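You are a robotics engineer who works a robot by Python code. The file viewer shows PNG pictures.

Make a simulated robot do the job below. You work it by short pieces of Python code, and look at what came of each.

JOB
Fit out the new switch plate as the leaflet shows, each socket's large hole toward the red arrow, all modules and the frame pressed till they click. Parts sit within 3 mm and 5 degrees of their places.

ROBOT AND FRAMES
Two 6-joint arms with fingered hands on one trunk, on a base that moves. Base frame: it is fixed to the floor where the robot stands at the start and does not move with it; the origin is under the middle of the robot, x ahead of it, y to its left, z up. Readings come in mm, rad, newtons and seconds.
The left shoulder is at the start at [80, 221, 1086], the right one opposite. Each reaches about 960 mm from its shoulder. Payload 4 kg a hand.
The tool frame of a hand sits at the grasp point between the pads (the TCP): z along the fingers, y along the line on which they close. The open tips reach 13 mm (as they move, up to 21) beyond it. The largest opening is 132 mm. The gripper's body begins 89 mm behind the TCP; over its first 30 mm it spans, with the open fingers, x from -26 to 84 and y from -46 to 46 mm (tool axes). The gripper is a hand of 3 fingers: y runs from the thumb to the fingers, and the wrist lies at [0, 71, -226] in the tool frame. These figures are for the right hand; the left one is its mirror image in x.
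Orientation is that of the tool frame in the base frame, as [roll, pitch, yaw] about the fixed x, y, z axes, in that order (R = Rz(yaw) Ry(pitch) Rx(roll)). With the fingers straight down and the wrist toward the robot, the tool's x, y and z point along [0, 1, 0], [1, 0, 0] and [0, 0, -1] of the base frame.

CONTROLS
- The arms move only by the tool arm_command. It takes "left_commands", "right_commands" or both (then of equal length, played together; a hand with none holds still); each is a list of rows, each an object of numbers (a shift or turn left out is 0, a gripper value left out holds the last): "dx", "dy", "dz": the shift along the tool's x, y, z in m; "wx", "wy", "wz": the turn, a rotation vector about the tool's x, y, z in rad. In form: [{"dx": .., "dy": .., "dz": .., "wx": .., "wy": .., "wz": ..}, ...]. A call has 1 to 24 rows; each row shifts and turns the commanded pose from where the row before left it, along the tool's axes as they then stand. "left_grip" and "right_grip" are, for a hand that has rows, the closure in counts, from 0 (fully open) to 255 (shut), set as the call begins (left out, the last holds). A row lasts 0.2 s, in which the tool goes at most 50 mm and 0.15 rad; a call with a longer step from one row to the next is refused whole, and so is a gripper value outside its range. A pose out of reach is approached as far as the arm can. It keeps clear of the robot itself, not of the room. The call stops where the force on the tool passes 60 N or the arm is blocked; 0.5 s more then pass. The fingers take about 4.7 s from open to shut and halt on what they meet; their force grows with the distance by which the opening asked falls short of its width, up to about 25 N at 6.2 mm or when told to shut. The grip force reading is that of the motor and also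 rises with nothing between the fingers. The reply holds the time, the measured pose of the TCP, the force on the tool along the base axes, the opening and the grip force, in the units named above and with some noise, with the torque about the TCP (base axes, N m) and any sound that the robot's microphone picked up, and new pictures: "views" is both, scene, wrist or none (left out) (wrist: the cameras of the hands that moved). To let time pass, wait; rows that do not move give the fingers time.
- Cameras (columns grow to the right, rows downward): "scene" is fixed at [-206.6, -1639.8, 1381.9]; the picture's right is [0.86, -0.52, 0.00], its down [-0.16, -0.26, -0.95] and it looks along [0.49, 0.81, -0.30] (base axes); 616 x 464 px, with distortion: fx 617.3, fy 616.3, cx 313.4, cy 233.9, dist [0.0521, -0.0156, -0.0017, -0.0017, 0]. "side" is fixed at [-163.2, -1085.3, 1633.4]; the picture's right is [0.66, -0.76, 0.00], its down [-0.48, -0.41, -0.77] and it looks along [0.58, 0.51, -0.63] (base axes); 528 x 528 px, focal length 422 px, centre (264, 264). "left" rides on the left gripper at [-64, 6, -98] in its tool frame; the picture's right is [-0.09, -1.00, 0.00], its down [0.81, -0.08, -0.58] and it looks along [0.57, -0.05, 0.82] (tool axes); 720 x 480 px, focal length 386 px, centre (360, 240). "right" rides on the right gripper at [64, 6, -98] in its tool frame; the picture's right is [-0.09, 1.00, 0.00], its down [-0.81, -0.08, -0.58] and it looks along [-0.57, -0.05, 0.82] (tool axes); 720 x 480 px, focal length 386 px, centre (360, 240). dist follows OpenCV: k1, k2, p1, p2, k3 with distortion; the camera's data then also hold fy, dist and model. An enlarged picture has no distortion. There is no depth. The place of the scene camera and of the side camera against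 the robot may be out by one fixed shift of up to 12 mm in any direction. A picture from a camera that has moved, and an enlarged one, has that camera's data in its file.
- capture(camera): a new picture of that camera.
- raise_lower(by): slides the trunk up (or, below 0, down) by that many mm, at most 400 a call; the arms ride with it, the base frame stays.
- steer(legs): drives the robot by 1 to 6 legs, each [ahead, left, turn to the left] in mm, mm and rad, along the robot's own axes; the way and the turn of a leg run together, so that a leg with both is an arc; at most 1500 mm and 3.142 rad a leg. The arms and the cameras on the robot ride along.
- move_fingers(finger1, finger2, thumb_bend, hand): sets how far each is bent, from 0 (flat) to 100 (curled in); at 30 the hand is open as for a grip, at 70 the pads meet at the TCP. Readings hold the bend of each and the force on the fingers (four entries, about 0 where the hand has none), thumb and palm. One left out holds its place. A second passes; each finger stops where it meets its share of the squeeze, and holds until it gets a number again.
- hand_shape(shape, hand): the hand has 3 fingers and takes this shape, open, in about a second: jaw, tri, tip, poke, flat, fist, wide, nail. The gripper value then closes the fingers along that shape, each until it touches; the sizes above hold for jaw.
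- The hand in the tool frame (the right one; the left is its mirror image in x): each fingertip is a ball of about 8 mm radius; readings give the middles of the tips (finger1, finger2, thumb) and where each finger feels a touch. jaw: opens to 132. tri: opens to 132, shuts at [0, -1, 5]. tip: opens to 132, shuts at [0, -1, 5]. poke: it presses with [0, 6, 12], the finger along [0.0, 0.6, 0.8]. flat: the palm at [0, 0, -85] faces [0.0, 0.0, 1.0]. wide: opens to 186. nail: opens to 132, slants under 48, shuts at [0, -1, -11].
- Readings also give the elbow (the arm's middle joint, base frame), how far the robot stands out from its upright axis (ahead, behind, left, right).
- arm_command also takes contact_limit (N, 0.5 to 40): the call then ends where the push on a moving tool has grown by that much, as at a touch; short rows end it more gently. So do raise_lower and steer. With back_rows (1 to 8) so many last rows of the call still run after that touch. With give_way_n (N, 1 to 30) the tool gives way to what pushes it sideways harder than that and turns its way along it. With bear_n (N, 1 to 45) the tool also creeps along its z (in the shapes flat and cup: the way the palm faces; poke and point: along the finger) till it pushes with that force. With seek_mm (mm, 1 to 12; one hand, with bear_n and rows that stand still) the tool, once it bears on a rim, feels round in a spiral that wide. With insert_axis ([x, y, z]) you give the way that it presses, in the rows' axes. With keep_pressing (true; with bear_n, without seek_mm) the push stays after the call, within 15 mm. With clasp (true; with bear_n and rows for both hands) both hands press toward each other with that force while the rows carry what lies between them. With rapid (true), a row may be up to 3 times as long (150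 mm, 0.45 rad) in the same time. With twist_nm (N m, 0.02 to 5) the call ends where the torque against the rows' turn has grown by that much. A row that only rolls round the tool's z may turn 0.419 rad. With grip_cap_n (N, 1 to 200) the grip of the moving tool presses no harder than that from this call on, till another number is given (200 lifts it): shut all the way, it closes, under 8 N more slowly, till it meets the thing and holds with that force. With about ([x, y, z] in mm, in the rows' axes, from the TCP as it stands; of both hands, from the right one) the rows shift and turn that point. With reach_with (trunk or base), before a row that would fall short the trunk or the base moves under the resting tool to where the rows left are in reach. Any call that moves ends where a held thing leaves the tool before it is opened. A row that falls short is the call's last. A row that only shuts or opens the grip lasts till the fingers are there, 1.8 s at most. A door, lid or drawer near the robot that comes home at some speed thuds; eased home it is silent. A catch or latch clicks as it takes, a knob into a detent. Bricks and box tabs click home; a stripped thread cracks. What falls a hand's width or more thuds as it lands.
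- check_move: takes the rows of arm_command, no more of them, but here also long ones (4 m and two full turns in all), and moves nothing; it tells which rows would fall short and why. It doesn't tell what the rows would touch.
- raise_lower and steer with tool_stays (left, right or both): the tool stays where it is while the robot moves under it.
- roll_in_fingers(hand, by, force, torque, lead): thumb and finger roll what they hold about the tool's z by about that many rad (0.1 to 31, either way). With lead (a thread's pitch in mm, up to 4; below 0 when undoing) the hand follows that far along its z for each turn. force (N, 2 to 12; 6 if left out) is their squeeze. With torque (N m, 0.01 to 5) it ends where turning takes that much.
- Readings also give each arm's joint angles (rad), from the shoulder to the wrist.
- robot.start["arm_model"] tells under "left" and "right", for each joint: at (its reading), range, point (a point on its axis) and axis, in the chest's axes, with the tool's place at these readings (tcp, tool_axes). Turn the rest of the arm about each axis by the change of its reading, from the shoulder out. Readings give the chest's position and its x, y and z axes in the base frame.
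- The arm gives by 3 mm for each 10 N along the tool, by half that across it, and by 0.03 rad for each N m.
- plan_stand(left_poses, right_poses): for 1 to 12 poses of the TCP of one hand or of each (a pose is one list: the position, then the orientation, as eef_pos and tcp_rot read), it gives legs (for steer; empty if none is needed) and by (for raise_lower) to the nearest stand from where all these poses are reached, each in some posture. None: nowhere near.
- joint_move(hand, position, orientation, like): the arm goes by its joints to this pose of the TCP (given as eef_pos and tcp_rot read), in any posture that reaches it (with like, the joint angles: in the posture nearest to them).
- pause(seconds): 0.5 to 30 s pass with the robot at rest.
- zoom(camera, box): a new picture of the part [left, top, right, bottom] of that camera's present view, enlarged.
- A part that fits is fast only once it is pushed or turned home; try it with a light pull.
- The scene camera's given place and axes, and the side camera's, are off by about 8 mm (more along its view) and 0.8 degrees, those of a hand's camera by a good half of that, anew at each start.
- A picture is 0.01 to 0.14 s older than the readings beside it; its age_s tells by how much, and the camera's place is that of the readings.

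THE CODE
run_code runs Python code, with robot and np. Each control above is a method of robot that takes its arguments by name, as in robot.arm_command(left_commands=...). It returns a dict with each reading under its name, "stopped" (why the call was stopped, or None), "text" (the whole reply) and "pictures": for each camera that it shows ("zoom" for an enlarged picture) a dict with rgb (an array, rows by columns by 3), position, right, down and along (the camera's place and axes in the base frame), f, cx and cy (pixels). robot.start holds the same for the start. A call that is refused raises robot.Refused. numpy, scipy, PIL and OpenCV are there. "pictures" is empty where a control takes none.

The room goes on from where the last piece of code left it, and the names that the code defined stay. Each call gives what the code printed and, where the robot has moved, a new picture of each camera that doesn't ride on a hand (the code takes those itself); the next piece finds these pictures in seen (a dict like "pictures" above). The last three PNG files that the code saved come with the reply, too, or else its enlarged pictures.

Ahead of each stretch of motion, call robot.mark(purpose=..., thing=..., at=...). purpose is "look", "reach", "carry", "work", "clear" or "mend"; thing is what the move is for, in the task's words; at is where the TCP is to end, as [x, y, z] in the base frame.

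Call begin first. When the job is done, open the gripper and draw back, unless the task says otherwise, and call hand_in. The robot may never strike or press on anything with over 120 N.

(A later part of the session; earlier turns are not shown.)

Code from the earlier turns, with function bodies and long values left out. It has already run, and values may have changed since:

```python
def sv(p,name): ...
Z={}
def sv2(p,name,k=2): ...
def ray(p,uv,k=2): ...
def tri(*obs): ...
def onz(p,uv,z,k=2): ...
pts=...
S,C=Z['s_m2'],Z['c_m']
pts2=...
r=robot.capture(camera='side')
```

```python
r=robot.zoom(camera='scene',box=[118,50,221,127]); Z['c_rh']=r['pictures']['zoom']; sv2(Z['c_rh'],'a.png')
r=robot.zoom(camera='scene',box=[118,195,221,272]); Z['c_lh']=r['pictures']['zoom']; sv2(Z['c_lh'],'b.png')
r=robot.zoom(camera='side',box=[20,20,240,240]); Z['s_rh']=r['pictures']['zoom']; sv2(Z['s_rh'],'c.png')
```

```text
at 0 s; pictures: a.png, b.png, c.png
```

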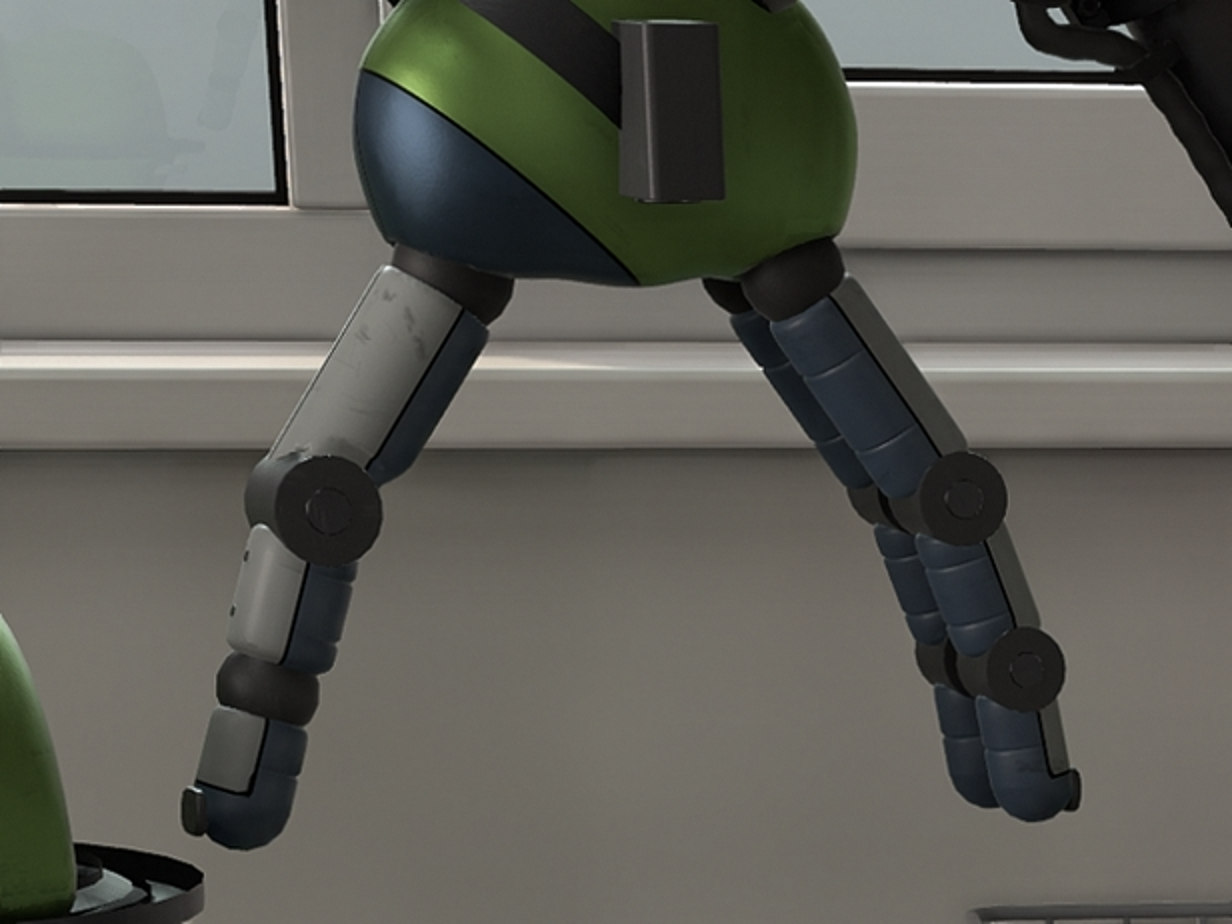

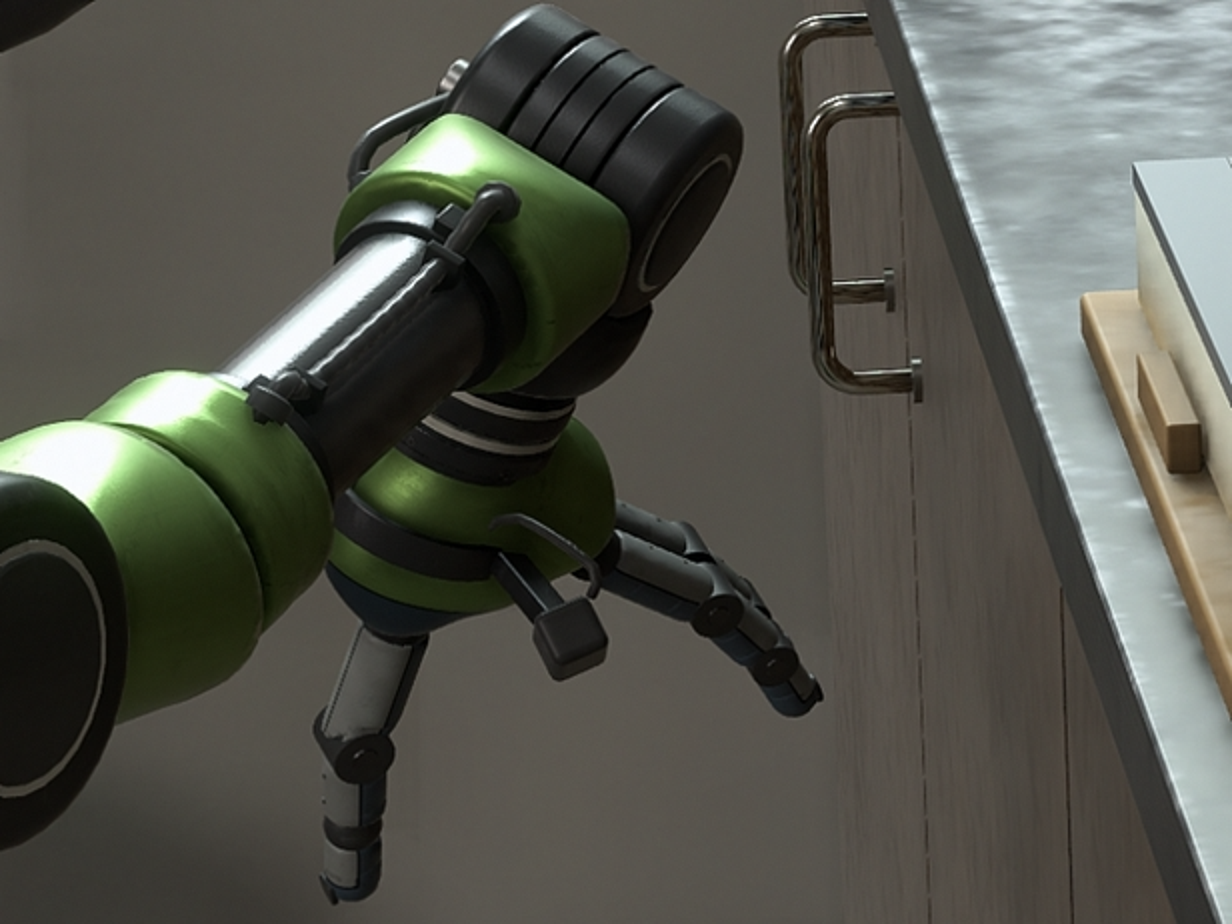

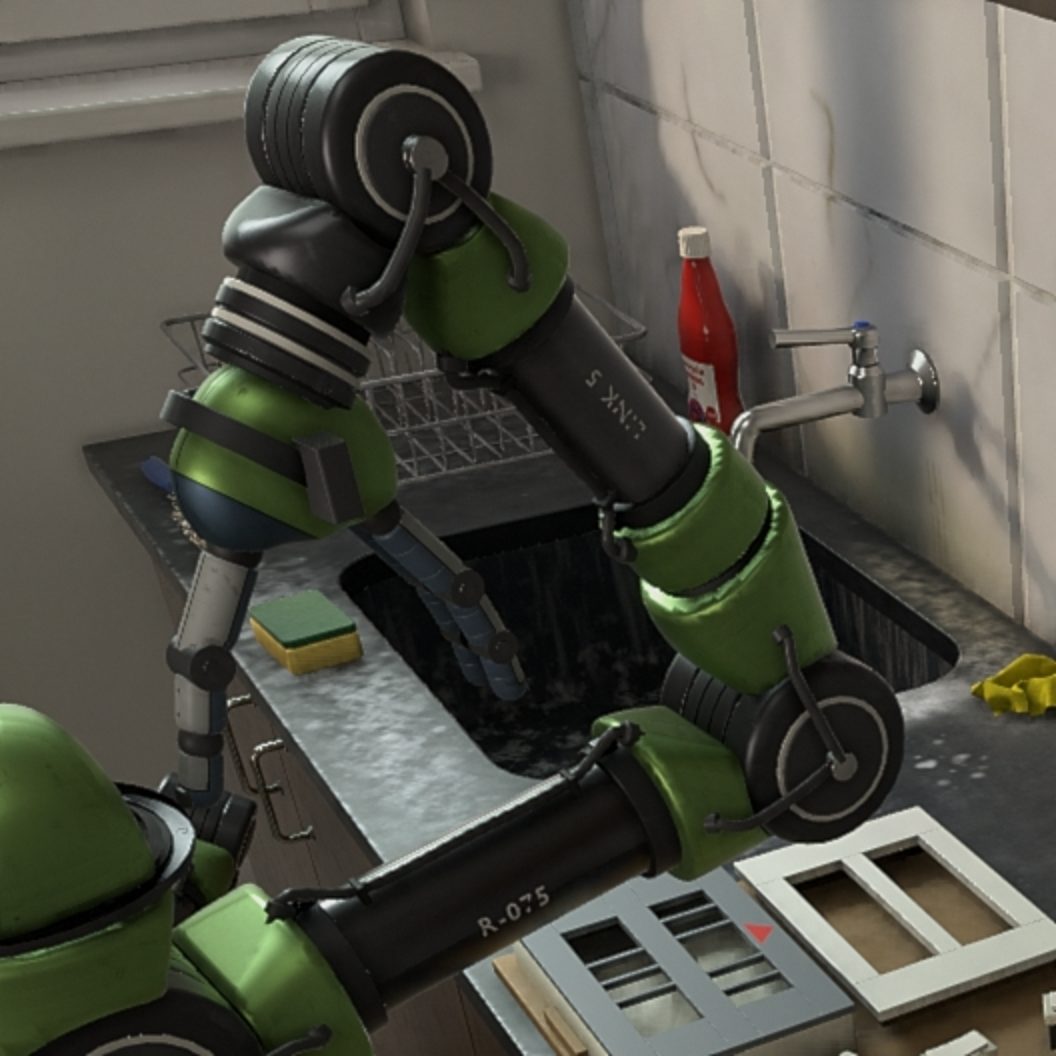

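```python
from scipy.spatial.transform import Rotation as Rot
from scipy.optimize import least_squares
def RPY(r): return Rot.from_euler('xyz',r).as_matrix()
def corr(p,e):
    Rm=Rot.from_rotvec(e[3:]).as_matrix()
    q=dict(p); q['position']=np.array(p['position'])+e[:3]
    for k in ['right','down','along']: q[k]=Rm@np.array(p[k])
    return q
def proj(p,X,k=2):
    d=np.array(X,float)-p['position']
    z=d@p['along']
    return np.stack([(d@p['right'])/z*p['f']+p['cx'],(d@p['down'])/z*p['f']+p['cy']],-1)*k
st=robot.start
def tips(r,h): return np.array(r[h+'_eef_pos'])+np.array(r[h+'_fingertips'])@RPY(r[h+'_tcp_rot']).T
tR=tips(st,'right'); tL=tips(st,'left')
known=[('c_rh',(248,805),tR[2]),('c_rh',(1030,783),tR[1]),('c_rh',(986,770),tR[0]),('c_lh',(353,875),tL[2]),('c_lh',(793,692),tL[0]),
       ('s_rh',(201,786),tR[2]),('s_rh',(508,683),tR[1]),('s_rh',(480,669),tR[0])]
obs={}
for k,(a,b) in pts.items(): obs[k]=[('s_plate',a),('c_plate',b)]
for k,(a,b) in pts2.items(): obs[k]=[('s_m2',a),('c_m',b)]
obs['dtop'].append(('r0',(1034,395)))
obs['d2'].append(('r0',(1005,431))); obs['d3'].append(('r0',(1081,396)))
obs.update({'lf_bl':[('c_all',(808,592)),('s_all',(666,589))],'lf_br':[('c_all',(1031,807)),('s_all',(941,823)),('r0',(1007,887))],'lf_tl':[('c_all',(956,346)),('s_all',(782,385))],
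'estop':[('c_all',(245,805)),('s_all',(164,733))],'dot':[('c_all',(294,903)),('s_all',(244,815))],'b_nr':[('c_all',(463,561)),('s_all',(381,620)),('r0',(838,403))],
'ket':[('c_all',(624,221)),('s_all',(328,137))],'wr':[('c_all',(405,12)),('s_all',(216,105))],'el':[('c_all',(543,296)),('s_all',(392,359))],'cab':[('c_all',(648,19)),('s_all',(424,31))]})
names=list(obs); X0=np.array([tri(*[(Z[n],uv) for n,uv in obs[k]])[0] for k in names])
ci={'s':0,'c':1,'r':2}
flat=['nr','fr','tip','l1','l2','l3','l4','u1','u2','u3','u4']
def res(x):
    E=x[:18].reshape(3,6); X=x[18:].reshape(-1,3); out=[]
    P={n:corr(Z[n],E[ci[n[0]]]) for n in Z if n[0] in ci}
    for n,uv,Xk in known: out+=list((proj(P[n],Xk)-uv)/6)
    for i,k in enumerate(names):
        for n,uv in obs[k]: out+=list((proj(P[n],X[i])-uv)/1.5)
    zs=X[[names.index(k) for k in flat],2]; out+=list((zs-zs.mean())/0.2)
    zs=X[[names.index(k) for k in ['bl1','bl2','bl3','bl4','d1','d2','d3']],2]; out+=list((zs-zs.mean())/0.2)
    zs=X[[names.index(k) for k in ['f_nr','f_fr']],2]; out+=list((zs-zs.mean())/0.2)
    for i,(a,b) in enumerate([(9,.012),(9,.012),(3,.006)]): out+=list(E[i,:3]/a)+list(E[i,3:]/b)
    return np.array(out)
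s=least_squares(res,np.r_[np.zeros(18),X0.ravel()],x_scale='jac',loss='soft_l1')
EC=s.x[:18].reshape(3,6); XB=dict(zip(names,s.x[18:].reshape(-1,3)))
print(EC[:,:3],np.degrees(EC[:,3:]),np.sqrt(np.mean(s.fun**2)))
for k in XB: print(k,XB[k])
P={n:corr(Z[n],EC[ci[n[0]]]) for n in Z if n[0] in ci}
```

```text
[[ 1.21 -0.3  -5.33]
 [-2.63  4.18 -7.52]
 [-0.09 -2.22 -0.35]] [[ 0.2  -0.27  0.18]
 [-0.29 -1.04  0.99]
 [ 0.24  0.09  0.02]] 0.43748074894652084
nr [ 371.01 -187.68  895.22]
fr [ 515.21 -226.7   895.21]
tip [ 541.61 -115.78  895.22]
l1 [441.88 -13.52 895.18]
l2 [480.79 -25.04 895.2 ]
l3 [ 443.06 -165.82  895.2 ]
l4 [ 403.79 -155.81  895.22]
u1 [502.26 -29.37 895.24]
u2 [541.6  -40.1  895.17]
u3 [ 503.46 -181.34  895.18]
u4 [ 464.07 -171.26  895.27]
bl1 [ 374.37 -217.31  889.71]
bl2 [ 397.21 -219.79  889.71]
bl3 [ 392.4  -264.9   889.74]
bl4 [ 369.41 -262.67  889.75]
blbot [ 372.61 -258.27  859.77]
board [421.48  47.48 857.99]
f_nr [ 531.78 -229.91  882.64]
f_fr [ 677.44 -267.49  882.6 ]
d1 [ 369.92 -414.41  889.62]
d2 [ 390.61 -453.61  889.64]
d3 [ 433.22 -431.78  889.71]
dbot [ 391.22 -449.55  860.29]
dtop [ 401.33 -423.34  902.76]
lf_bl [ 588.79 -678.55  848.65]
lf_br [  478.75 -1088.53   850.66]
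lf_tl [ 731.24 -719.07 1113.57]
estop [154.14 155.55 247.5 ]
dot [ 154.42 -117.91  241.89]
b_nr [ 290.34 -442.28  857.31]
ket [1177.43  731.71 1073.32]
wr [ 300.19 -291.18 1437.07]
el [ 449.42 -324.19 1123.92]
cab [ 670.26 -185.88 1446.29]
at 0 s; pictures: none, as the robot has not moved
```

```python
mods_px={'blank':('s_m1',[(93,426),(175,386),(278,469),(196,511)]),
'lamp':('s_m1',[(468,335),(533,287),(669,349),(609,396)]),
'sockA':('s_m1',[(255,608),(428,521),(541,612),(367,704)]),
'swA':('s_m1',[(709,303),(859,238),(911,279),(760,347)]),
'swB':('s_m1',[(770,484),(843,376),(931,392),(862,502)]),
'dim':('s_m1',[(635,789),(708,652),(895,682),(828,820)]),
'swC':('s_m2',[(471,206),(648,197),(652,250),(477,260)]),
'sockB':('s_m2',[(626,501),(693,387),(866,421),(803,538)]),
'swD':('s_m2',[(484,668),(662,620),(703,673),(524,725)])}
M0={}
for k,(n,c) in mods_px.items():
    X=np.array([onz(P[n],uv,889.7) for uv in c])[:,:2]
    e1=(X[1]-X[0]+X[2]-X[3])/2; e2=(X[3]-X[0]+X[2]-X[1])/2
    M0[k]=X
    print(k,X.mean(0),np.linalg.norm(e1).round(1),np.degrees(np.arctan2(e1[1],e1[0])).round(1),np.linalg.norm(e2).round(1),np.degrees(np.arctan2(e2[1],e2[0])).round(1))
print('bigA',onz(P['s_m1'],(367,585),889.7),'bigB',onz(P['s_m2'],(700,450),889.7))
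print('frame',[onz(P['c_m'],uv,882.6) for uv in [(360,373),(996,333),(738,86),(165,119),(274,151),(457,140),(609,307),(409,320),(518,137),(697,127),(866,292),(671,304)]])
print('plate',[onz(P['c_plate'],uv,895.2) for uv in [(158,224),(755,192),(274,486),(945,446)]])
print('counter edge',[onz(P['s_all'],uv,849) for uv in [(75,226),(130,318),(380,652),(660,1050)]], [onz(P['c_lh'],uv,849) for uv in [(890,5),(1225,910)]])
print('cab',[onz(P['s_all'],uv,1446) for uv in [(424,31),(640,96),(1050,226)]])
print('kettle',onz(P['s_all'],(685,790),850),'jar',onz(P['s_all'],(568,432),850),'bottle',onz(P['s_all'],(636,478),850))
print('handles',tri((P['c_lh'],(915,380)),(P['s_rh'],(310,833))),tri((P['c_lh'],(818,130)),(P['s_rh'],(256,755))),tri((P['c_lh'],(790,55)),(P['s_rh'],(226,712))))
print('ketl top',tri((P['c_all'],(712,508)),(P['s_all'],(700,668))))
print(tL)
```

```text
blank [ 383.55 -241.05] 23.3 -4.9 45.1 -96.2
lamp [ 473.32 -278.32] 23.7 7.7 45.2 -83.5
sockA [ 376.51 -326.91] 48.0 -6.1 46.0 -96.7
swA [ 527.2  -307.85] 45.4 -10.0 23.2 -100.6
swB [ 491.54 -358.82] 45.4 23.4 23.2 -65.8
dim [ 401.82 -422.79] 48.6 27.4 44.7 -62.4
swC [ 617.02 -327.69] 45.5 -43.4 24.6 -133.9
sockB [ 573.43 -430.05] 49.2 22.8 44.9 -67.5
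swD [ 489.64 -456.95] 44.5 -24.7 22.4 -112.5
bigA [ 377.86 -314.39  889.7 ] bigB [ 569.17 -418.51  889.7 ]
frame [array([ 532.24, -229.39,  882.6 ]), array([ 677.29, -267.89,  882.6 ]), array([735.88, -51.47, 882.6 ]), array([589.33, -14.95, 882.6 ]), array([600.16, -54.16, 882.6 ]), array([645.88, -65.37, 882.6 ]), array([ 607.9 , -209.58,  882.6 ]), array([ 561.53, -197.9 ,  882.6 ]), array([660.96, -69.69, 882.6 ]), array([706.14, -81.5 , 882.6 ]), array([ 667.8 , -226.04,  882.6 ]), array([ 622.  , -213.96,  882.6 ])]
plate [array([428.92,  28.42, 895.2 ]), array([573.64,  -8.86, 895.2 ]), array([ 370.95, -187.61,  895.2 ]), array([ 515.4 , -226.69,  895.2 ])]
counter edge [array([ 731.93, 1274.79,  849.  ]), array([542.4 , 647.39, 849.  ]), array([ 258.59, -475.28,  849.  ]), array([ 116.  , -989.32,  849.  ])] [array([492.18, 385.04, 849.  ]), array([ 299.12, -347.02,  849.  ])]
cab [array([ 672.06, -184.16, 1446.  ]), array([ 560.14, -594.63, 1446.  ]), array([ 441.89, -985.4 , 1446.  ])]
kettle [ 339.96 -868.97  850.  ] jar [ 804.22 -333.77  850.  ] bottle [ 770.29 -499.55  850.  ]
handles (array([609.08, 713.26, 630.48]), [0.4, 0.4]) (array([584.06, 725.  , 720.14]), [1.1, 1.1]) (array([612.15, 833.38, 718.79]), [1.9, 1.9])
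ketl top (array([ 330.69, -863.36, 1044.93]), [0.8, 0.8])
[[518.01 584.09 572.21]
 [517.38 606.86 579.82]
 [377.39 604.31 527.97]]
at 0 s; pictures: none, as the robot has not moved
```

```python
AM=st['arm_model']; CH0=np.array(st['chest position']); CA0=np.array(st['chest axes']).T
IDX=[0,1,3,4,5,6]
def fk(h,q,ch=CH0,CA=CA0,allp=False):
    m=AM[h]; R=np.eye(3); t=np.zeros(3); ps=[]
    for i in range(7):
        a=np.array(m['axis'][i]); p=np.array(m['point'][i])
        ps.append(ch+CA@(R@p+t))
        if i==2: continue
        Ri=Rot.from_rotvec(a/np.linalg.norm(a)*(q[i]-m['at'][i])).as_matrix()
        t=R@(p-Ri@p)+t; R=R@Ri
    pos=ch+CA@(R@np.array(m['tcp'])+t); Rt=CA@R@np.array(m['tool_axes']).T
    return (pos,Rt,ps) if allp else (pos,Rt)
def Rdown(phi):
    a=np.radians(phi); y=np.array([np.cos(a),np.sin(a),0]); z=np.array([0,0,-1.]); return np.stack([np.cross(y,z),y,z],1)
def ik(h,p,R,q0,ch=CH0,CA=CA0):
    def f(x):
        q=np.zeros(7); q[IDX]=x; pp,RR=fk(h,q,ch,CA)
        return np.r_[(pp-p)/200,Rot.from_matrix(RR@R.T).as_rotvec()]
    s=least_squares(f,np.array(q0)[IDX],method='lm'); q=np.zeros(7); q[IDX]=s.x
    rg=np.array(AM[h]['range'])[IDX]; mg=np.minimum(s.x-rg[:,0],rg[:,1]-s.x)
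    return q,mg.min(),np.linalg.norm(s.fun)
def seed(h,p,phi,ch):
    al=np.arctan2(p[1]-ch[1]-(221 if h=='left' else -221),p[0]-ch[0]-78)
    best=None
    for j6 in [-2.4,-1.2,0,1.2,2.4]:
        q,mg,e=ik(h,np.array(p,float),Rdown(phi),[al*(1 if h=='left' else -1),.4,0,1.1,0,-1.5,j6],ch)
        q[6]=(q[6]+np.pi)%(2*np.pi)-np.pi
        q,mg,e=ik(h,np.array(p,float),Rdown(phi),q,ch)
        if e>1e-3: mg=-9
        if best is None or mg>best[1]: best=(q,mg)
        if mg>-0.3: break
    return best
print(fk('right',st['right_joint angles'])[0],st['right_eef_pos'])
cands={'swA':[80,-100],'swB':[113.8,-66.2,23.8,-156.2],'swC':[46.4,-133.6,136.4],'swD':[66.4,-113.6],'blank':[-5.5,174.5,84.5,-95.5],'lamp':[7,-173,97,-83],'dim':[27.5,-152.5,117.5,-62.5],'sockA':[-6.3,173.7,83.7,-96.3],'sockB':[22.6,-157.4,112.6,-67.4]}
locs={k:np.r_[M0[k].mean(0),892] for k in M0}
PC=np.array([472.2,-98.7]); th=np.radians(-15); ua=np.array([np.cos(th),np.sin(th)]); ub=np.array([-np.sin(th),np.cos(th)])
for n,(a,b) in {'U1':(31.5,62.5),'U6':(31.5,-62.5),'L1':(-31.5,50),'L6':(-31.5,-50)}.items():
    locs[n]=np.r_[PC+a*ua+b*ub,934]; cands[n]=[75,-105,-15,165]
locs['frame']=np.array([633.7,-141,880]); cands['frame']=[-15,165]
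for k in cands:
    for phi in cands[k]:
        o=[seed('right',locs[k],phi,CH0+[0,0,dz]) for dz in (350,400,450,495)]
        print(k,phi,[round(x[1],2) for x in o],o[2][0])
```

```text
[ 227.49 -248.92 1209.27] [230.9, -249.8, 1206.7]
swA 80 [np.float64(0.18), np.float64(0.29), np.float64(0.41), np.float64(0.52)] [ 0.04  0.23  0.    1.27 -0.69 -1.6  -1.42]
swA -100 [np.float64(0.16), np.float64(0.27), np.float64(0.39), np.float64(0.5)] [ 0.35  0.24  0.    1.26  0.69 -1.62  1.39]
swB 113.8 [np.float64(0.59), np.float64(0.71), np.float64(0.83), np.float64(0.94)] [ 0.19  0.03  0.    1.51 -0.61 -1.18 -2.04]
swB -66.2 [np.float64(-0.23), np.float64(-0.11), np.float64(0.03), np.float64(0.17)] [ 0.43  0.31  0.    1.16  0.48 -1.98  0.8 ]
swB 23.8 [np.float64(-0.27), np.float64(-0.14), np.float64(-0.0), np.float64(0.14)] [ 0.23  0.32  0.    1.14 -0.44 -2.01 -0.72]
swB -156.2 [np.float64(0.64), np.float64(0.76), np.float64(0.86), np.float64(0.95)] [ 0.45  0.02  0.    1.53  0.57 -1.12  2.14]
swC 46.4 [np.float64(0.02), np.float64(0.17), -9, -9] [ 0.1   0.85  0.    0.21 -0.53 -1.54 -0.76]
swC -133.6 [np.float64(0.59), np.float64(0.71), np.float64(0.84), np.float64(0.73)] [ 0.31  0.4   0.    1.01  0.68 -1.17  1.82]
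swC 136.4 [np.float64(0.54), np.float64(0.61), np.float64(0.7), np.float64(0.8)] [ 0.12  0.32  0.    1.14 -0.5  -0.93 -2.31]
swD 66.4 [np.float64(0.25), np.float64(0.36), np.float64(0.48), np.float64(0.6)] [ 0.37  0.26  0.    1.22 -0.7  -1.53 -1.48]
swD -113.6 [np.float64(0.12), np.float64(0.24), np.float64(0.36), np.float64(0.48)] [ 0.67  0.31  0.    1.15  0.67 -1.65  1.3 ]
blank -5.5 [np.float64(-0.53), np.float64(-0.39), np.float64(-0.24), np.float64(-0.11)] [ 0.07 -0.01  0.    1.56  0.02 -2.25  0.03]
blank 174.5 [np.float64(-0.1), np.float64(-0.09), np.float64(-0.09), np.float64(-0.08)] [ 0.06 -0.38  0.    1.89 -0.03 -0.81 -3.09]
blank 84.5 [np.float64(0.06), np.float64(0.18), np.float64(0.29), np.float64(0.39)] [-0.16 -0.17  0.    1.72 -0.68 -1.72 -1.36]
blank -95.5 [np.float64(0.1), np.float64(0.21), np.float64(0.32), np.float64(0.42)] [ 0.3  -0.18  0.    1.73  0.69 -1.69  1.4 ]
lamp 7 [np.float64(-0.45), np.float64(-0.31), np.float64(-0.16), np.float64(-0.01)] [ 0.11  0.25  0.    1.24 -0.18 -2.17 -0.28]
lamp -173 [np.float64(0.2), np.float64(0.24), np.float64(0.28), np.float64(0.33)] [ 0.2  -0.13  0.    1.68  0.26 -0.9   2.72]
lamp 97 [np.float64(0.29), np.float64(0.4), np.float64(0.51), np.float64(0.62)] [-0.03  0.02  0.    1.53 -0.7  -1.5  -1.63]
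lamp -83 [np.float64(-0.03), np.float64(0.08), np.float64(0.2), np.float64(0.31)] [ 0.31  0.12  0.    1.41  0.64 -1.81  1.21]
dim 27.5 [np.float64(-0.18), np.float64(-0.07), np.float64(0.06), np.float64(0.18)] [ 0.41  0.12  0.    1.41 -0.57 -1.95 -1.  ]
dim -152.5 [np.float64(0.44), np.float64(0.56), np.float64(0.67), np.float64(0.78)] [ 0.74 -0.08  0.    1.63  0.67 -1.33  1.84]
dim 117.5 [np.float64(0.51), np.float64(0.57), np.float64(0.64), np.float64(0.72)] [ 0.45 -0.15  0.    1.71 -0.47 -1.02 -2.36]
dim -62.5 [np.float64(-0.4), np.float64(-0.27), np.float64(-0.13), np.float64(0.01)] [ 0.64  0.18  0.    1.33  0.34 -2.13  0.54]
sockA -6.3 [np.float64(-0.51), np.float64(-0.37), np.float64(-0.22), np.float64(-0.09)] [ 0.3   0.02  0.    1.53 -0.16 -2.23 -0.24]
sockA 173.7 [np.float64(0.18), np.float64(0.22), np.float64(0.26), np.float64(0.31)] [ 0.41 -0.35  0.    1.87  0.25 -0.86  2.74]
sockA 83.7 [np.float64(0.23), np.float64(0.35), np.float64(0.46), np.float64(0.56)] [ 0.12 -0.19  0.    1.74 -0.7  -1.55 -1.56]
sockA -96.3 [np.float64(-0.05), np.float64(0.06), np.float64(0.17), np.float64(0.28)] [ 0.55 -0.11  0.    1.66  0.65 -1.84  1.22]
sockB 22.6 [np.float64(-0.08), np.float64(0.08), -9, -9] [ 0.32  0.85  0.    0.21 -0.43 -1.62 -0.6 ]
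sockB -157.4 [np.float64(0.69), np.float64(0.81), np.float64(0.94), np.float64(0.89)] [ 0.5   0.32  0.    1.14  0.61 -1.07  2.05]
sockB 112.6 [np.float64(0.7), np.float64(0.82), np.float64(0.93), np.float64(0.9)] [ 0.3   0.32  0.    1.14 -0.6  -1.05 -2.07]
sockB -67.4 [np.float64(-0.09), np.float64(0.07), -9, -9] [ 0.49  0.85  0.    0.21  0.42 -1.62  0.59]
U1 75 [np.float64(-0.24), np.float64(-0.13), np.float64(0.0), np.float64(0.13)] [-0.49  0.39  0.    1.16 -0.55 -2.01 -0.94]
U1 -105 [np.float64(0.46), np.float64(0.57), np.float64(0.69), np.float64(0.8)] [-0.25  0.14  0.    1.5   0.62 -1.31  2.02]
U1 -15 [np.float64(-0.36), np.float64(-0.24), np.float64(-0.1), np.float64(0.05)] [-0.3   0.43  0.    1.09  0.41 -2.11  0.66]
U1 165 [np.float64(0.55), np.float64(0.62), np.float64(0.69), np.float64(0.76)] [-0.48  0.1   0.    1.56 -0.49 -1.15 -2.32]
U6 75 [np.float64(-0.18), np.float64(-0.07), np.float64(0.04), np.float64(0.15)] [-0.28  0.16  0.    1.48 -0.64 -1.96 -1.18]
U6 -105 [np.float64(0.28), np.float64(0.39), np.float64(0.5), np.float64(0.6)] [ 0.04  0.02  0.    1.65  0.68 -1.51  1.81]
U6 -15 [np.float64(-0.52), np.float64(-0.39), np.float64(-0.25), np.float64(-0.12)] [-0.07  0.26  0.    1.35  0.28 -2.26  0.44]
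U6 165 [np.float64(0.3), np.float64(0.35), np.float64(0.4), np.float64(0.46)] [-0.21 -0.1   0.    1.77 -0.34 -1.06 -2.6 ]
L1 75 [np.float64(-0.33), np.float64(-0.22), np.float64(-0.1), np.float64(0.02)] [-0.56  0.23  0.    1.39 -0.53 -2.1  -0.91]
L1 -105 [np.float64(0.46), np.float64(0.58), np.float64(0.7), np.float64(0.81)] [-0.3  -0.02  0.    1.7   0.6  -1.31  2.08]
L1 -15 [np.float64(-0.4), np.float64(-0.29), np.float64(-0.16), np.float64(-0.03)] [-0.35  0.25  0.    1.37  0.46 -2.16  0.76]
L1 165 [np.float64(0.54), np.float64(0.67), np.float64(0.76), np.float64(0.84)] [-0.57 -0.05  0.    1.72 -0.53 -1.21 -2.24]
L6 75 [np.float64(-0.27), np.float64(-0.16), np.float64(-0.04), np.float64(0.07)] [-0.39  0.04  0.    1.63 -0.61 -2.05 -1.1 ]
L6 -105 [np.float64(0.31), np.float64(0.43), np.float64(0.54), np.float64(0.65)] [-0.04 -0.13  0.    1.81  0.67 -1.46  1.87]
L6 -15 [np.float64(-0.54), np.float64(-0.41), np.float64(-0.27), np.float64(-0.14)] [-0.15  0.11  0.    1.54  0.35 -2.28  0.55]
L6 165 [np.float64(0.41), np.float64(0.48), np.float64(0.55), np.float64(0.61)] [-0.34 -0.22  0.    1.89 -0.42 -1.1  -2.46]
frame -15 [np.float64(-0.03), -9, -9, -9] [-0.1   0.85  0.    0.21  0.23 -1.63  0.31]
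frame 165 [np.float64(0.38), np.float64(0.43), np.float64(0.51), np.float64(0.63)] [-0.2   0.35  0.    1.06 -0.41 -0.81 -2.49]
at 0 s; pictures: none, as the robot has not moved
```

```python
print('opposite counter',[onz(P['c_all'],uv,850) for uv in [(91,339),(66,375)]])
print('end cabinets',[onz(P['r0'],uv,0) for uv in [(300,527),(690,577)]])
need=[('swA',-100),('swB',-66.2),('swC',-133.6),('swD',-113.6),('lamp',-173),('dim',-152.5),('blank',-185.5),('blank',-5.5),('sockA',83.7),('sockA',-6.3),('sockB',112.6),('U1',-105),('U6',-105),('L1',-15),('L6',-15),('frame',165)]
Q0={}
for k,phi in need:
    Q0[(k,phi)]=seed('right',locs[k],phi,CH0+[0,0,480])[0]
Q0[('blank',-185.5)][6]=3.1
print([f'{k}{p}' for k,p in need])
for dx in (-60,-90,-120,-150):
    for dy in (-60,0,50,100):
        o=[]
        for k,phi in need:
            q,mg,e=ik('right',locs[k],Rdown(phi),Q0[(k,phi)],CH0+[dx,dy,480]); o.append(mg if e<1e-3 else -9)
        print(dx,dy,np.array(o))
```

```text
opposite counter [array([ 106.17, 1022.85,  850.  ]), array([ 21.78, 714.12, 850.  ])]
end cabinets [array([ -763.23, -1133.15,     0.  ]), array([   58.18, -1351.46,     0.  ])]
['swA-100', 'swB-66.2', 'swC-133.6', 'swD-113.6', 'lamp-173', 'dim-152.5', 'blank-185.5', 'blank-5.5', 'sockA83.7', 'sockA-6.3', 'sockB112.6', 'U1-105', 'U6-105', 'L1-15', 'L6-15', 'frame165']
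-60 -60 [ 0.61  0.26  0.4   0.57  0.06  0.89 -0.5  -0.1   0.41 -0.12  0.68  0.89  0.69  0.08 -0.08 -9.  ]
-60 0 [ 0.57  0.27 -9.    0.57  0.27  0.82 -0.21 -0.12  0.51 -0.1   0.56  0.8   0.6  -0.01 -0.14 -9.  ]
-60 50 [ 0.56  0.31 -9.   -9.    0.44  0.78  0.03 -0.11  0.6  -0.07  0.3   0.73  0.54 -0.06 -0.17  0.39]
-60 100 [ 0.38 -9.   -9.   -9.    0.58  0.75  0.24 -0.08  0.68 -0.02 -9.    0.66  0.47 -0.11 -0.19  0.4 ]
-90 -60 [ 0.68  0.36 -9.    0.64  0.06  0.92 -0.47 -0.07  0.42 -0.09  0.2   0.9   0.71  0.17 -0.04 -9.  ]
-90 0 [ 0.53 -9.   -9.    0.35  0.26  0.86 -0.22 -0.08  0.52 -0.07 -9.    0.83  0.63  0.06 -0.1  -9.  ]
-90 50 [-9.   -9.   -9.   -9.    0.42  0.82  0.   -0.07  0.6  -0.03 -9.    0.76  0.57 -0.01 -0.13 -9.  ]
-90 100 [-9.   -9.   -9.   -9.    0.56  0.8   0.2  -0.05  0.68  0.02 -9.    0.69  0.51 -0.05 -0.14 -9.  ]
-120 -60 [-9.   -9.   -9.    0.41  0.06  0.95 -0.46 -0.02  0.44 -0.04 -9.    0.69  0.74 -9.    0.02 -9.  ]
-120 0 [-9.   -9.   -9.   -9.    0.26  0.9  -0.22 -0.03  0.53 -0.02 -9.    0.8   0.66  0.18 -0.04 -9.  ]
-120 50 [-9.   -9.   -9.   -9.    0.41  0.87 -0.02 -0.02  0.6   0.02 -9.    0.81  0.61  0.09 -0.07 -9.  ]
-120 100 [-9.   -9.   -9.   -9.    0.56  0.86  0.17  0.01  0.68  0.09 -9.    0.74  0.56  0.03 -0.08 -9.  ]
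-150 -60 [-9.   -9.   -9.   -9.    0.07  0.97 -0.45  0.05  0.46  0.02 -9.    0.18  0.79 -9.    0.13 -9.  ]
-150 0 [-9.   -9.   -9.   -9.    0.26  0.94 -0.23  0.04  0.55  0.05 -9.    0.53  0.71 -9.    0.05 -9.  ]
-150 50 [-9.   -9.   -9.   -9.    0.41  0.92 -0.04  0.05  0.62  0.11 -9.    0.61  0.66 -9.    0.02 -9.  ]
-150 100 [-9.   -9.   -9.   -9.    0.56  0.72  0.14  0.09  0.7   0.24 -9.    0.64  0.62 -9.    0.01 -9.  ]
at 0 s; pictures: none, as the robot has not moved
```

```python
m=AM['right']; pt=np.array(m['point']); TA=np.array(m['tool_axes']).T
Wt=TA.T@(pt[5]-m['tcp']); A6=TA.T@np.array(m['axis'][6]); L1=np.linalg.norm(pt[3]-pt[1]); L2=np.linalg.norm(pt[5]-pt[3]); print(Wt,A6,L1,L2)
fa=-np.array(m['axis'][4])*-1; dl=(pt[5]-pt[3])/L2; off=np.arccos(fa@dl); print(off)
def quick(p,R,sh):
    W=p+R@Wt; d=W-sh; r=np.hypot(d[0],d[1]); D=np.linalg.norm(d)
    if D>L1+L2-14: return -9
    h=np.array([d[0]/r,d[1]/r,0]); el=np.arctan2(d[2],r)+np.arccos((D*D+L2*L2-L1*L1)/(2*D*L2))+off
    f=h*np.cos(el)+np.array([0,0,np.sin(el)]); a=R@A6
    j5=np.arccos(f@a); n=np.cross(f,a); n/=np.linalg.norm(n); j6=np.arccos(np.clip(n@R[:,0],-1,1))
    return min(2.007-j5,3.002-j6)
SH0=CH0+CA0@pt[1]
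print([(k,phi,round(quick(locs[k],Rdown(phi),SH0+[0,0,495]),2)) for k,phi in need])
for n,(a,b) in {'U2':(31.5,37.5),'U3':(31.5,0),'U5':(31.5,-37.5),'L3':(-31.5,12.5),'L4':(-31.5,-12.5)}.items(): locs[n]=np.r_[PC+a*ua+b*ub,932]
locs['PC']=np.r_[PC,925]
opts={'swA':[[('swA',-100),('U1',-105)],[('swA',80),('U1',75)]],'swB':[[('swB',-66),('U1',-105)],[('swB',114),('U1',75)]],'swC':[[('swC',-133.6)],[('swC',46.4)]],'swD':[[('swD',-113.6)]],
'lamp':[[('lamp',7)],[('lamp',-173)]],'blank':[[('blank',-5.5)],[('blank',174.5)]],'dim':[[('dim',-152.5)]],
'sA':[[('sockA',-6.3)],[('sockA',83.7),('L6',-15)],[('sockA',83.7),('L1',-15)]],'sB':[[('sockB',22.6)],[('sockB',112.6),('L6',-15)],[('sockB',112.6),('L1',-15)]],'fr':[[('frame',165),('PC',165)]]}
out=[]
for dx in range(-160,41,20):
    for dy in range(-320,161,20):
        for dz in range(380,501,15):
            sh=SH0+[dx,dy,dz]
            v=[[min(quick(locs[k],Rdown(phi),sh) for k,phi in o) for o in opts[n]] for n in opts]
            out.append((min(max(x) for x in v),dx,dy,dz,[[round(float(y),2) for y in x] for x in v]))
out.sort(key=lambda t:-t[0])
for o in out[:25]: print(round(o[0],2),*o[1:])
```

```text
[   0.04   70.78 -225.63] [ 0.   -0.64  0.77] 376.9661125353312 344.1642340511286
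0.11076515740818395
[('swA', -100, np.float64(0.5)), ('swB', -66.2, np.float64(0.17)), ('swC', -133.6, np.float64(0.97)), ('swD', -113.6, np.float64(0.48)), ('lamp', -173, np.float64(0.33)), ('dim', -152.5, np.float64(0.78)), ('blank', -185.5, np.float64(-0.08)), ('blank', -5.5, np.float64(-0.11)), ('sockA', 83.7, np.float64(0.56)), ('sockA', -6.3, np.float64(-0.09)), ('sockB', 112.6, np.float64(1.05)), ('U1', -105, np.float64(0.8)), ('U6', -105, np.float64(0.6)), ('L1', -15, np.float64(-0.03)), ('L6', -15, np.float64(-0.15)), ('frame', 165, np.float64(0.63))]
0.16 40 -180 485 [[0.69, -9.0], [0.25, -9.0], [0.86, -9.0], [0.57], [-0.08, 0.23], [-0.04, 0.88], [0.82], [-0.11, 0.03, 0.16], [0.09, 0.03, 0.19], [0.77]]
0.15 40 -160 500 [[0.69, -9.0], [0.26, -9.0], [0.95, -9.0], [0.58], [-0.04, 0.15], [-0.02, 0.85], [0.93], [-0.08, 0.04, 0.2], [0.17, 0.04, 0.2], [0.82]]
0.14 40 -160 485 [[0.66, -9.0], [0.22, -9.0], [0.91, -9.0], [0.54], [-0.09, 0.14], [-0.06, 0.83], [0.9], [-0.12, -0.0, 0.15], [0.1, -0.0, 0.15], [0.78]]
0.14 20 -180 470 [[0.66, -9.0], [0.22, -9.0], [0.85, -9.0], [0.56], [-0.11, 0.18], [-0.09, 0.8], [0.76], [-0.15, -0.01, 0.14], [0.09, -0.01, 0.16], [0.76]]
0.13 40 -180 470 [[0.65, -9.0], [0.21, -9.0], [0.83, -9.0], [0.54], [-0.13, 0.21], [-0.08, 0.86], [0.79], [-0.15, -0.01, 0.13], [0.03, -0.01, 0.15], [0.73]]
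0.11 40 -160 470 [[0.62, 0.09], [0.18, 0.09], [0.88, -9.0], [0.51], [-0.14, 0.13], [-0.1, 0.8], [0.87], [-0.16, -0.04, 0.11], [0.04, -0.04, 0.11], [0.75]]
0.1 20 -160 470 [[0.63, -9.0], [0.2, -9.0], [0.89, -9.0], [0.53], [-0.12, 0.1], [-0.1, 0.74], [0.84], [-0.17, -0.04, 0.12], [0.1, -0.04, 0.12], [0.77]]
0.1 20 -180 455 [[0.62, -9.0], [0.18, -9.0], [0.82, -9.0], [0.52], [-0.16, 0.17], [-0.13, 0.78], [0.74], [-0.2, -0.05, 0.1], [0.02, -0.05, 0.12], [0.73]]
0.09 40 -200 470 [[0.65, -9.0], [0.24, -9.0], [0.79, -9.0], [0.57], [-0.12, 0.29], [-0.06, 0.91], [0.7], [-0.14, 0.01, 0.09], [0.02, 0.01, 0.19], [0.72]]
0.09 40 -180 455 [[0.62, 0.08], [0.17, 0.08], [0.8, 0.15], [0.51], [-0.18, 0.2], [-0.12, 0.83], [0.76], [-0.19, -0.05, 0.09], [-0.02, -0.05, 0.1], [0.7]]
0.08 0 -180 440 [[0.6, -9.0], [0.16, -9.0], [0.81, -9.0], [0.5], [-0.18, 0.13], [-0.17, 0.71], [0.69], [-0.24, -0.08, 0.08], [0.02, -0.08, 0.09], [0.72]]
0.08 20 -160 455 [[0.59, -9.0], [0.16, -9.0], [0.86, -9.0], [0.49], [-0.17, 0.09], [-0.15, 0.72], [0.81], [-0.21, -0.08, 0.08], [0.04, -0.08, 0.08], [0.74]]
0.07 20 -200 455 [[0.65, -9.0], [0.21, -9.0], [0.78, -9.0], [0.55], [-0.15, 0.24], [-0.11, 0.83], [0.65], [-0.18, -0.02, 0.07], [0.02, -0.02, 0.16], [0.72]]
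0.07 0 -160 455 [[0.6, -9.0], [0.17, -9.0], [0.88, -9.0], [0.51], [-0.15, 0.07], [-0.15, 0.67], [0.78], [-0.21, -0.07, 0.1], [0.1, -0.07, 0.1], [0.76]]
0.07 40 -160 455 [[0.58, 0.03], [0.14, 0.03], [0.85, 0.15], [0.47], [-0.19, 0.12], [-0.14, 0.77], [0.84], [-0.21, -0.08, 0.07], [-0.01, -0.08, 0.07], [0.71]]
0.07 20 -180 440 [[0.59, -9.0], [0.15, -9.0], [0.79, -9.0], [0.49], [-0.2, 0.16], [-0.17, 0.75], [0.71], [-0.24, -0.09, 0.07], [-0.03, -0.09, 0.08], [0.69]]
0.06 0 -60 500 [[0.58, 0.18], [0.21, 0.18], [1.03, -9.0], [0.52], [-0.01, 0.07], [-0.08, 0.3], [0.88], [-0.09, -0.07, 0.06], [-9.0, -0.07, 0.06], [0.84]]
0.06 -20 -180 425 [[0.57, -9.0], [0.14, -9.0], [0.8, -9.0], [0.49], [-0.21, 0.1], [-0.21, 0.64], [0.64], [-0.28, -0.11, 0.06], [0.03, -0.11, 0.07], [0.71]]
0.06 40 -140 500 [[0.66, -9.0], [0.23, -9.0], [0.99, -9.0], [0.55], [-0.05, 0.06], [-0.03, 0.79], [1.0], [-0.09, 0.01, 0.16], [0.19, 0.01, 0.16], [0.83]]
0.06 40 -200 455 [[0.62, -9.0], [0.2, -9.0], [0.76, -9.0], [0.54], [-0.16, 0.28], [-0.1, 0.88], [0.67], [-0.18, -0.02, 0.06], [-0.03, -0.02, 0.14], [0.69]]
0.05 0 -160 440 [[0.57, -9.0], [0.14, -9.0], [0.85, -9.0], [0.47], [-0.19, 0.06], [-0.19, 0.65], [0.76], [-0.25, -0.11, 0.05], [0.04, -0.11, 0.05], [0.73]]
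0.05 40 -180 440 [[0.58, 0.01], [0.14, 0.01], [0.77, 0.09], [0.47], [-0.22, 0.19], [-0.17, 0.8], [0.74], [-0.24, -0.09, 0.05], [-0.07, -0.09, 0.06], [0.66]]
0.05 40 -140 485 [[0.62, 0.11], [0.19, 0.11], [0.95, -9.0], [0.51], [-0.1, 0.05], [-0.08, 0.76], [0.97], [-0.13, -0.03, 0.12], [0.12, -0.03, 0.12], [0.8]]
0.05 20 -60 500 [[0.56, 0.12], [0.18, 0.12], [1.0, -9.0], [0.49], [-0.04, 0.08], [-0.08, 0.33], [0.86], [-0.1, -0.08, 0.05], [-9.0, -0.08, 0.05], [0.8]]
0.05 0 -180 425 [[0.56, -9.0], [0.12, -9.0], [0.78, -9.0], [0.47], [-0.23, 0.13], [-0.21, 0.68], [0.66], [-0.28, -0.12, 0.05], [-0.03, -0.12, 0.05], [0.68]]
at 0 s; pictures: none, as the robot has not moved
```

```python
from scipy.spatial.transform import Slerp
def pose(r,h='right'): return np.array(r[h+'_eef_pos'],float),RPY(r[h+'_tcp_rot'])
def torows(p0,R0,poses):
    rows=[]
    for p,R in poses:
        d=R0.T@(p-p0)/1000; w=Rot.from_matrix(R0.T@R).as_rotvec()
        rows.append(dict(zip(['dx','dy','dz','wx','wy','wz'],map(float,np.r_[d,w])))); p0,R0=p,R
    return rows
UA=np.r_[ua,0]; UB=np.r_[ub,0]
def cabdist(X):
    d=X-np.array([672,-184,1446]); return np.linalg.norm([max(-d@UA,0),max(d@UB,0),max(-d[2],0)])
HP=[([12,74,5],12),([-12,74,5],12),([0,-75,4],12),([70,6,-105],25),([0,0,-110],50),([0,71,-226],70)]
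def clear(p,R): return min(cabdist(p+R@np.array(a))-r for a,r in HP)
qs=np.array(st['right_joint angles'])
qa=np.array([0.13,1.50,0,2.14,0.25,0.45,0.35]); qb=np.array([0.22,1.28,0,1.85,0.62,-1.85,1.1])
for q0,q1 in [(qs,qa),(qa,qb)]:
    pa=fk('right',q0)[0]; pb=fk('right',q1)[0]; u=(pb-pa)/np.linalg.norm(pb-pa)
    for t in np.linspace(0,1,9):
        p,R,ps=fk('right',q0+(q1-q0)*t,allp=True); e=(p-pa)-((p-pa)@u)*u
        print(round(t,2),p,R[:,2],'elbow',ps[3],'cab',round(clear(p,R)),'dev',round(np.linalg.norm(e)))
pb,Rb=fk('right',qb); q=qb
for dz in (100,200,300,400,490):
    q,mg,e=ik('right',pb,Rb,q,CH0+[0,0,dz]); print(dz,q,mg)
ph=np.array([540,-345,1040.]); Rh=Rdown(-90)
sl=Slerp([0,1],Rot.from_matrix([Rb,Rh]))
for t in np.linspace(0,1,9):
    p=pb+(ph-pb)*t; R=sl(t).as_matrix(); q,mg,e=ik('right',p,R,q,CH0+[0,0,490]); print(p,q,round(mg,2),round(clear(p,R)))
for z in (980,960,940,920,890): print(z,quick(np.r_[locs['swB'][:2],z],Rdown(-66),SH0+[0,0,490]))
```

```text
0.0 [ 227.49 -248.92 1209.27] [ 0. -0. -1.] elbow [ 450.94 -268.63 1127.6 ] cab 275 dev 0
0.12 [ 189.71 -255.15 1224.46] [-0.18 -0.04 -0.98] elbow [ 451.29 -268.72 1124.04] cab 271 dev 28
0.25 [ 155.84 -262.   1247.27] [-0.37 -0.08 -0.93] elbow [ 451.61 -268.81 1120.47] cab 268 dev 49
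0.38 [ 127.33 -269.16 1276.93] [-0.53 -0.12 -0.84] elbow [ 451.89 -268.89 1116.9 ] cab 265 dev 62
0.5 [ 105.45 -276.24 1312.33] [-0.68 -0.16 -0.71] elbow [ 452.15 -268.97 1113.33] cab 262 dev 67
0.62 [  91.23 -282.87 1352.14] [-0.8  -0.2  -0.56] elbow [ 452.36 -269.05 1109.76] cab 259 dev 63
0.75 [  85.44 -288.68 1394.81] [-0.89 -0.24 -0.39] elbow [ 452.55 -269.12 1106.18] cab 256 dev 51
0.88 [  88.5  -293.32 1438.64] [-0.94 -0.28 -0.2 ] elbow [ 452.7  -269.19 1102.6 ] cab 253 dev 29
1.0 [ 100.5  -296.49 1481.87] [-0.95 -0.31 -0.  ] elbow [ 452.82 -269.25 1099.03] cab 250 dev 0
0.0 [ 100.5  -296.49 1481.87] [-0.95 -0.31 -0.  ] elbow [ 452.82 -269.25 1099.03] cab 250 dev 0
0.12 [ 159.98 -303.84 1556.29] [-0.87 -0.35  0.35] elbow [ 452.41 -273.47 1088.66] cab 229 dev 86
0.25 [ 244.68 -307.2  1610.37] [-0.66 -0.37  0.66] elbow [ 451.67 -277.65 1078.29] cab 209 dev 159
0.38 [ 345.89 -306.91 1636.  ] [-0.35 -0.36  0.86] elbow [ 450.61 -281.77 1067.94] cab 189 dev 207
0.5 [ 452.44 -303.9  1628.79] [ 0.01 -0.34  0.94] elbow [ 449.22 -285.83 1057.59] cab 136 dev 225
0.62 [ 552.37 -299.63 1588.81] [ 0.37 -0.31  0.88] elbow [ 447.51 -289.81 1047.27] cab 41 dev 209
0.75 [ 634.66 -295.94 1520.56] [ 0.68 -0.27  0.69] elbow [ 445.47 -293.7  1036.98] cab -12 dev 162
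0.88 [ 690.88 -294.92 1432.32] [ 0.89 -0.23  0.4 ] elbow [ 443.12 -297.49 1026.73] cab -12 dev 89
1.0 [ 716.43 -298.67 1334.89] [ 0.98 -0.21  0.06] elbow [ 440.46 -301.19 1016.52] cab 41 dev 0
100 [ 0.22  1.01  0.    2.02  0.61 -1.77  1.04] 0.23341853575682414
200 [ 0.22  0.75  0.    2.12  0.59 -1.63  0.95] 0.3723893035542529
300 [ 0.22  0.5   0.    2.14  0.6  -1.44  0.82] 0.4299474232460003
400 [ 0.22  0.3   0.    2.07  0.64 -1.22  0.66] 0.49462199505327886
490 [ 0.22  0.17  0.    1.95  0.71 -1.02  0.48] 0.6190118654770129
[ 716.43 -298.67 1334.89] [ 0.22  0.17  0.    1.95  0.71 -1.02  0.48] 0.62 41
[ 694.37 -304.46 1298.03] [ 0.23  0.14  0.    2.    0.64 -1.18  0.67] 0.57 56
[ 672.32 -310.25 1261.16] [ 0.25  0.14  0.    2.02  0.61 -1.34  0.83] 0.55 73
[ 650.27 -316.04 1224.3 ] [ 0.27  0.15  0.    2.01  0.6  -1.5   0.96] 0.51 94
[ 628.21 -321.83 1187.44] [ 0.29  0.17  0.    1.96  0.61 -1.64  1.08] 0.37 104
[ 606.16 -327.62 1150.58] [ 0.32  0.2   0.    1.89  0.64 -1.75  1.18] 0.25 96
[ 584.11 -333.42 1113.72] [ 0.35  0.23  0.    1.77  0.66 -1.85  1.27] 0.15 92
[ 562.05 -339.21 1076.86] [ 0.37  0.28  0.    1.63  0.69 -1.93  1.34] 0.08 99
[ 540. -345. 1040.] [ 0.4   0.33  0.    1.44  0.7  -1.98  1.39] 0.03 122
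980 -0.10615424813539898
960 -0.0530384525242078
940 0.002557700013275266
920 0.06125672380200475
890 0.15746899599655917
at 0 s; pictures: none, as the robot has not moved
```

```python
qa=np.array([0.10,1.53,0,2.13,0.25,0.45,0.35]); qb=np.array([0.05,1.44,0,2.10,0.6,-1.8,1.2])
for q0,q1 in [(qa,qb)]:
    pa=fk('right',q0)[0]; pb=fk('right',q1)[0]; u=(pb-pa)/np.linalg.norm(pb-pa)
    for t in np.linspace(0,1,9):
        p,R,ps=fk('right',q0+(q1-q0)*t,allp=True); e=(p-pa)-((p-pa)@u)*u
        print(round(t,2),p,R[:,2],'elbow',ps[3],'cab',round(clear(p,R)),'dev',round(np.linalg.norm(e)))
pb,Rb=fk('right',qb); q=qb
for dz in (100,200,300,400,490):
    q,mg,e=ik('right',pb,Rb,q,CH0+[0,0,dz]); print(dz,q,mg)
ph=np.array([545,-320,1050.]); Rh=Rdown(-100)
sl=Slerp([0,1],Rot.from_matrix([Rb,Rh]))
for t in np.linspace(0,1,9):
    p=pb+(ph-pb)*t; R=sl(t**1.3).as_matrix(); q,mg,e=ik('right',p,R,q,CH0+[0,0,490]); print(p,q,round(mg,2),round(clear(p,R)))
print(Rot.from_matrix(Rb.T@Rh).magnitude())
pl,Rl=pose(st,'left'); n=11
ss=np.linspace(0,1,n+1)[1:]
rowsR=torows(*fk('right',qs),[fk('right',qs+(qa-qs)*t) for t in ss])
rowsL=torows(pl,Rl,[(pl-UA*70*t,Rl) for t in ss])
print(rowsR[0],rowsR[-1])
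print(robot.check_move(left_commands=rowsL,right_commands=rowsR)['text'])
```

```text
0.0 [  94.72 -295.01 1486.17] [-0.94 -0.34 -0.02] elbow [ 453.61 -257.97 1110.32] cab 257 dev 0
0.12 [ 131.77 -297.86 1552.15] [-0.87 -0.39  0.29] elbow [ 454.07 -255.65 1106.09] cab 252 dev 67
0.25 [ 188.17 -293.06 1605.55] [-0.7  -0.41  0.58] elbow [ 454.46 -253.33 1101.85] cab 248 dev 122
0.38 [ 258.71 -280.74 1640.32] [-0.45 -0.4   0.8 ] elbow [ 454.8  -250.99 1097.61] cab 244 dev 158
0.5 [ 336.64 -262.32 1652.33] [-0.15 -0.35  0.92] elbow [ 455.07 -248.65 1093.37] cab 240 dev 171
0.62 [ 414.41 -240.43 1639.87] [ 0.17 -0.28  0.95] elbow [ 455.28 -246.31 1089.13] cab 203 dev 159
0.75 [ 484.63 -218.62 1603.99] [ 0.47 -0.2   0.86] elbow [ 455.42 -243.95 1084.89] cab 143 dev 124
0.88 [ 540.92 -200.84 1548.42] [ 0.72 -0.13  0.68] elbow [ 455.51 -241.6  1080.65] cab 101 dev 69
1.0 [ 578.71 -190.89 1479.22] [ 0.9  -0.09  0.44] elbow [ 455.53 -239.24 1076.41] cab 68 dev 0
100 [ 0.05  1.16  0.    2.33  0.59 -1.75  1.17] 0.23706089017707876
200 [ 0.05  0.83  0.    2.49  0.58 -1.62  1.08] 0.07634433064708102
300 [ 0.05  0.47  0.    2.56  0.59 -1.38  0.92] 0.0044248351286402254
400 [ 0.05  0.13  0.    2.53  0.67 -1.08  0.68] 0.037798764383075056
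490 [ 0.05 -0.09  0.    2.41  0.84 -0.83  0.4 ] 0.15138876083004105
[ 578.71 -190.89 1479.22] [ 0.05 -0.09  0.    2.41  0.84 -0.83  0.4 ] 0.15 68
[ 574.49 -207.03 1425.56] [ 0.09 -0.17  0.    2.4   0.85 -0.84  0.44] 0.17 67
[ 570.28 -223.17 1371.91] [ 0.12 -0.22  0.    2.4   0.78 -0.92  0.61] 0.17 78
[ 566.07 -239.31 1318.26] [ 0.15 -0.22  0.    2.39  0.72 -1.06  0.8 ] 0.18 109
[ 561.85 -255.45 1264.61] [ 0.2  -0.18  0.    2.35  0.67 -1.25  1.  ] 0.22 155
[ 557.64 -271.59 1210.96] [ 0.24 -0.1   0.    2.26  0.66 -1.45  1.19] 0.3 150
[ 553.43 -287.72 1157.3 ] [ 0.28  0.01  0.    2.11  0.68 -1.64  1.35] 0.37 163
[ 549.21 -303.86 1103.65] [ 0.32  0.13  0.    1.88  0.7  -1.78  1.49] 0.22 125
[ 545. -320. 1050.] [ 0.36  0.29  0.    1.53  0.72 -1.88  1.59] 0.13 118
2.058425260691593
{'dx': -0.004095425359342142, 'dy': -0.027952930156497947, 'dz': -0.010898295404705466, 'wx': 0.1351548715623474, 'wy': -0.0276893332594665, 'wz': 0.01921383867282658} {'dx': -0.015679819959899685, 'dy': -0.02614818118058486, 'dz': -0.012735327085272757, 'wx': 0.12345169885112309, 'wy': -0.07454371485652364, 'wz': 0.005393131807385286}
right hand would fall short: row 1, 2, 3, 4, 5, 6, 7, 8, 9, 10, 11 (row 1: the arm would meet the robot's body; short by 10.0 mm and 0.052 rad; another posture of the arm reaches the last pose; with reach_with the robot looks for a place from which the rows are in reach)
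left fingertips at the last pose, as now bent (base frame): [[450.0, 601.0, 573.0], [448.0, 623.0, 581.0], [308.0, 621.0, 528.0]]
right fingertips at the last pose, as now bent (base frame): [[101.0, -314.0, 1412.0], [108.0, -334.0, 1421.0], [83.0, -270.0, 1554.0]]
at 0 s; pictures: scene, side
```

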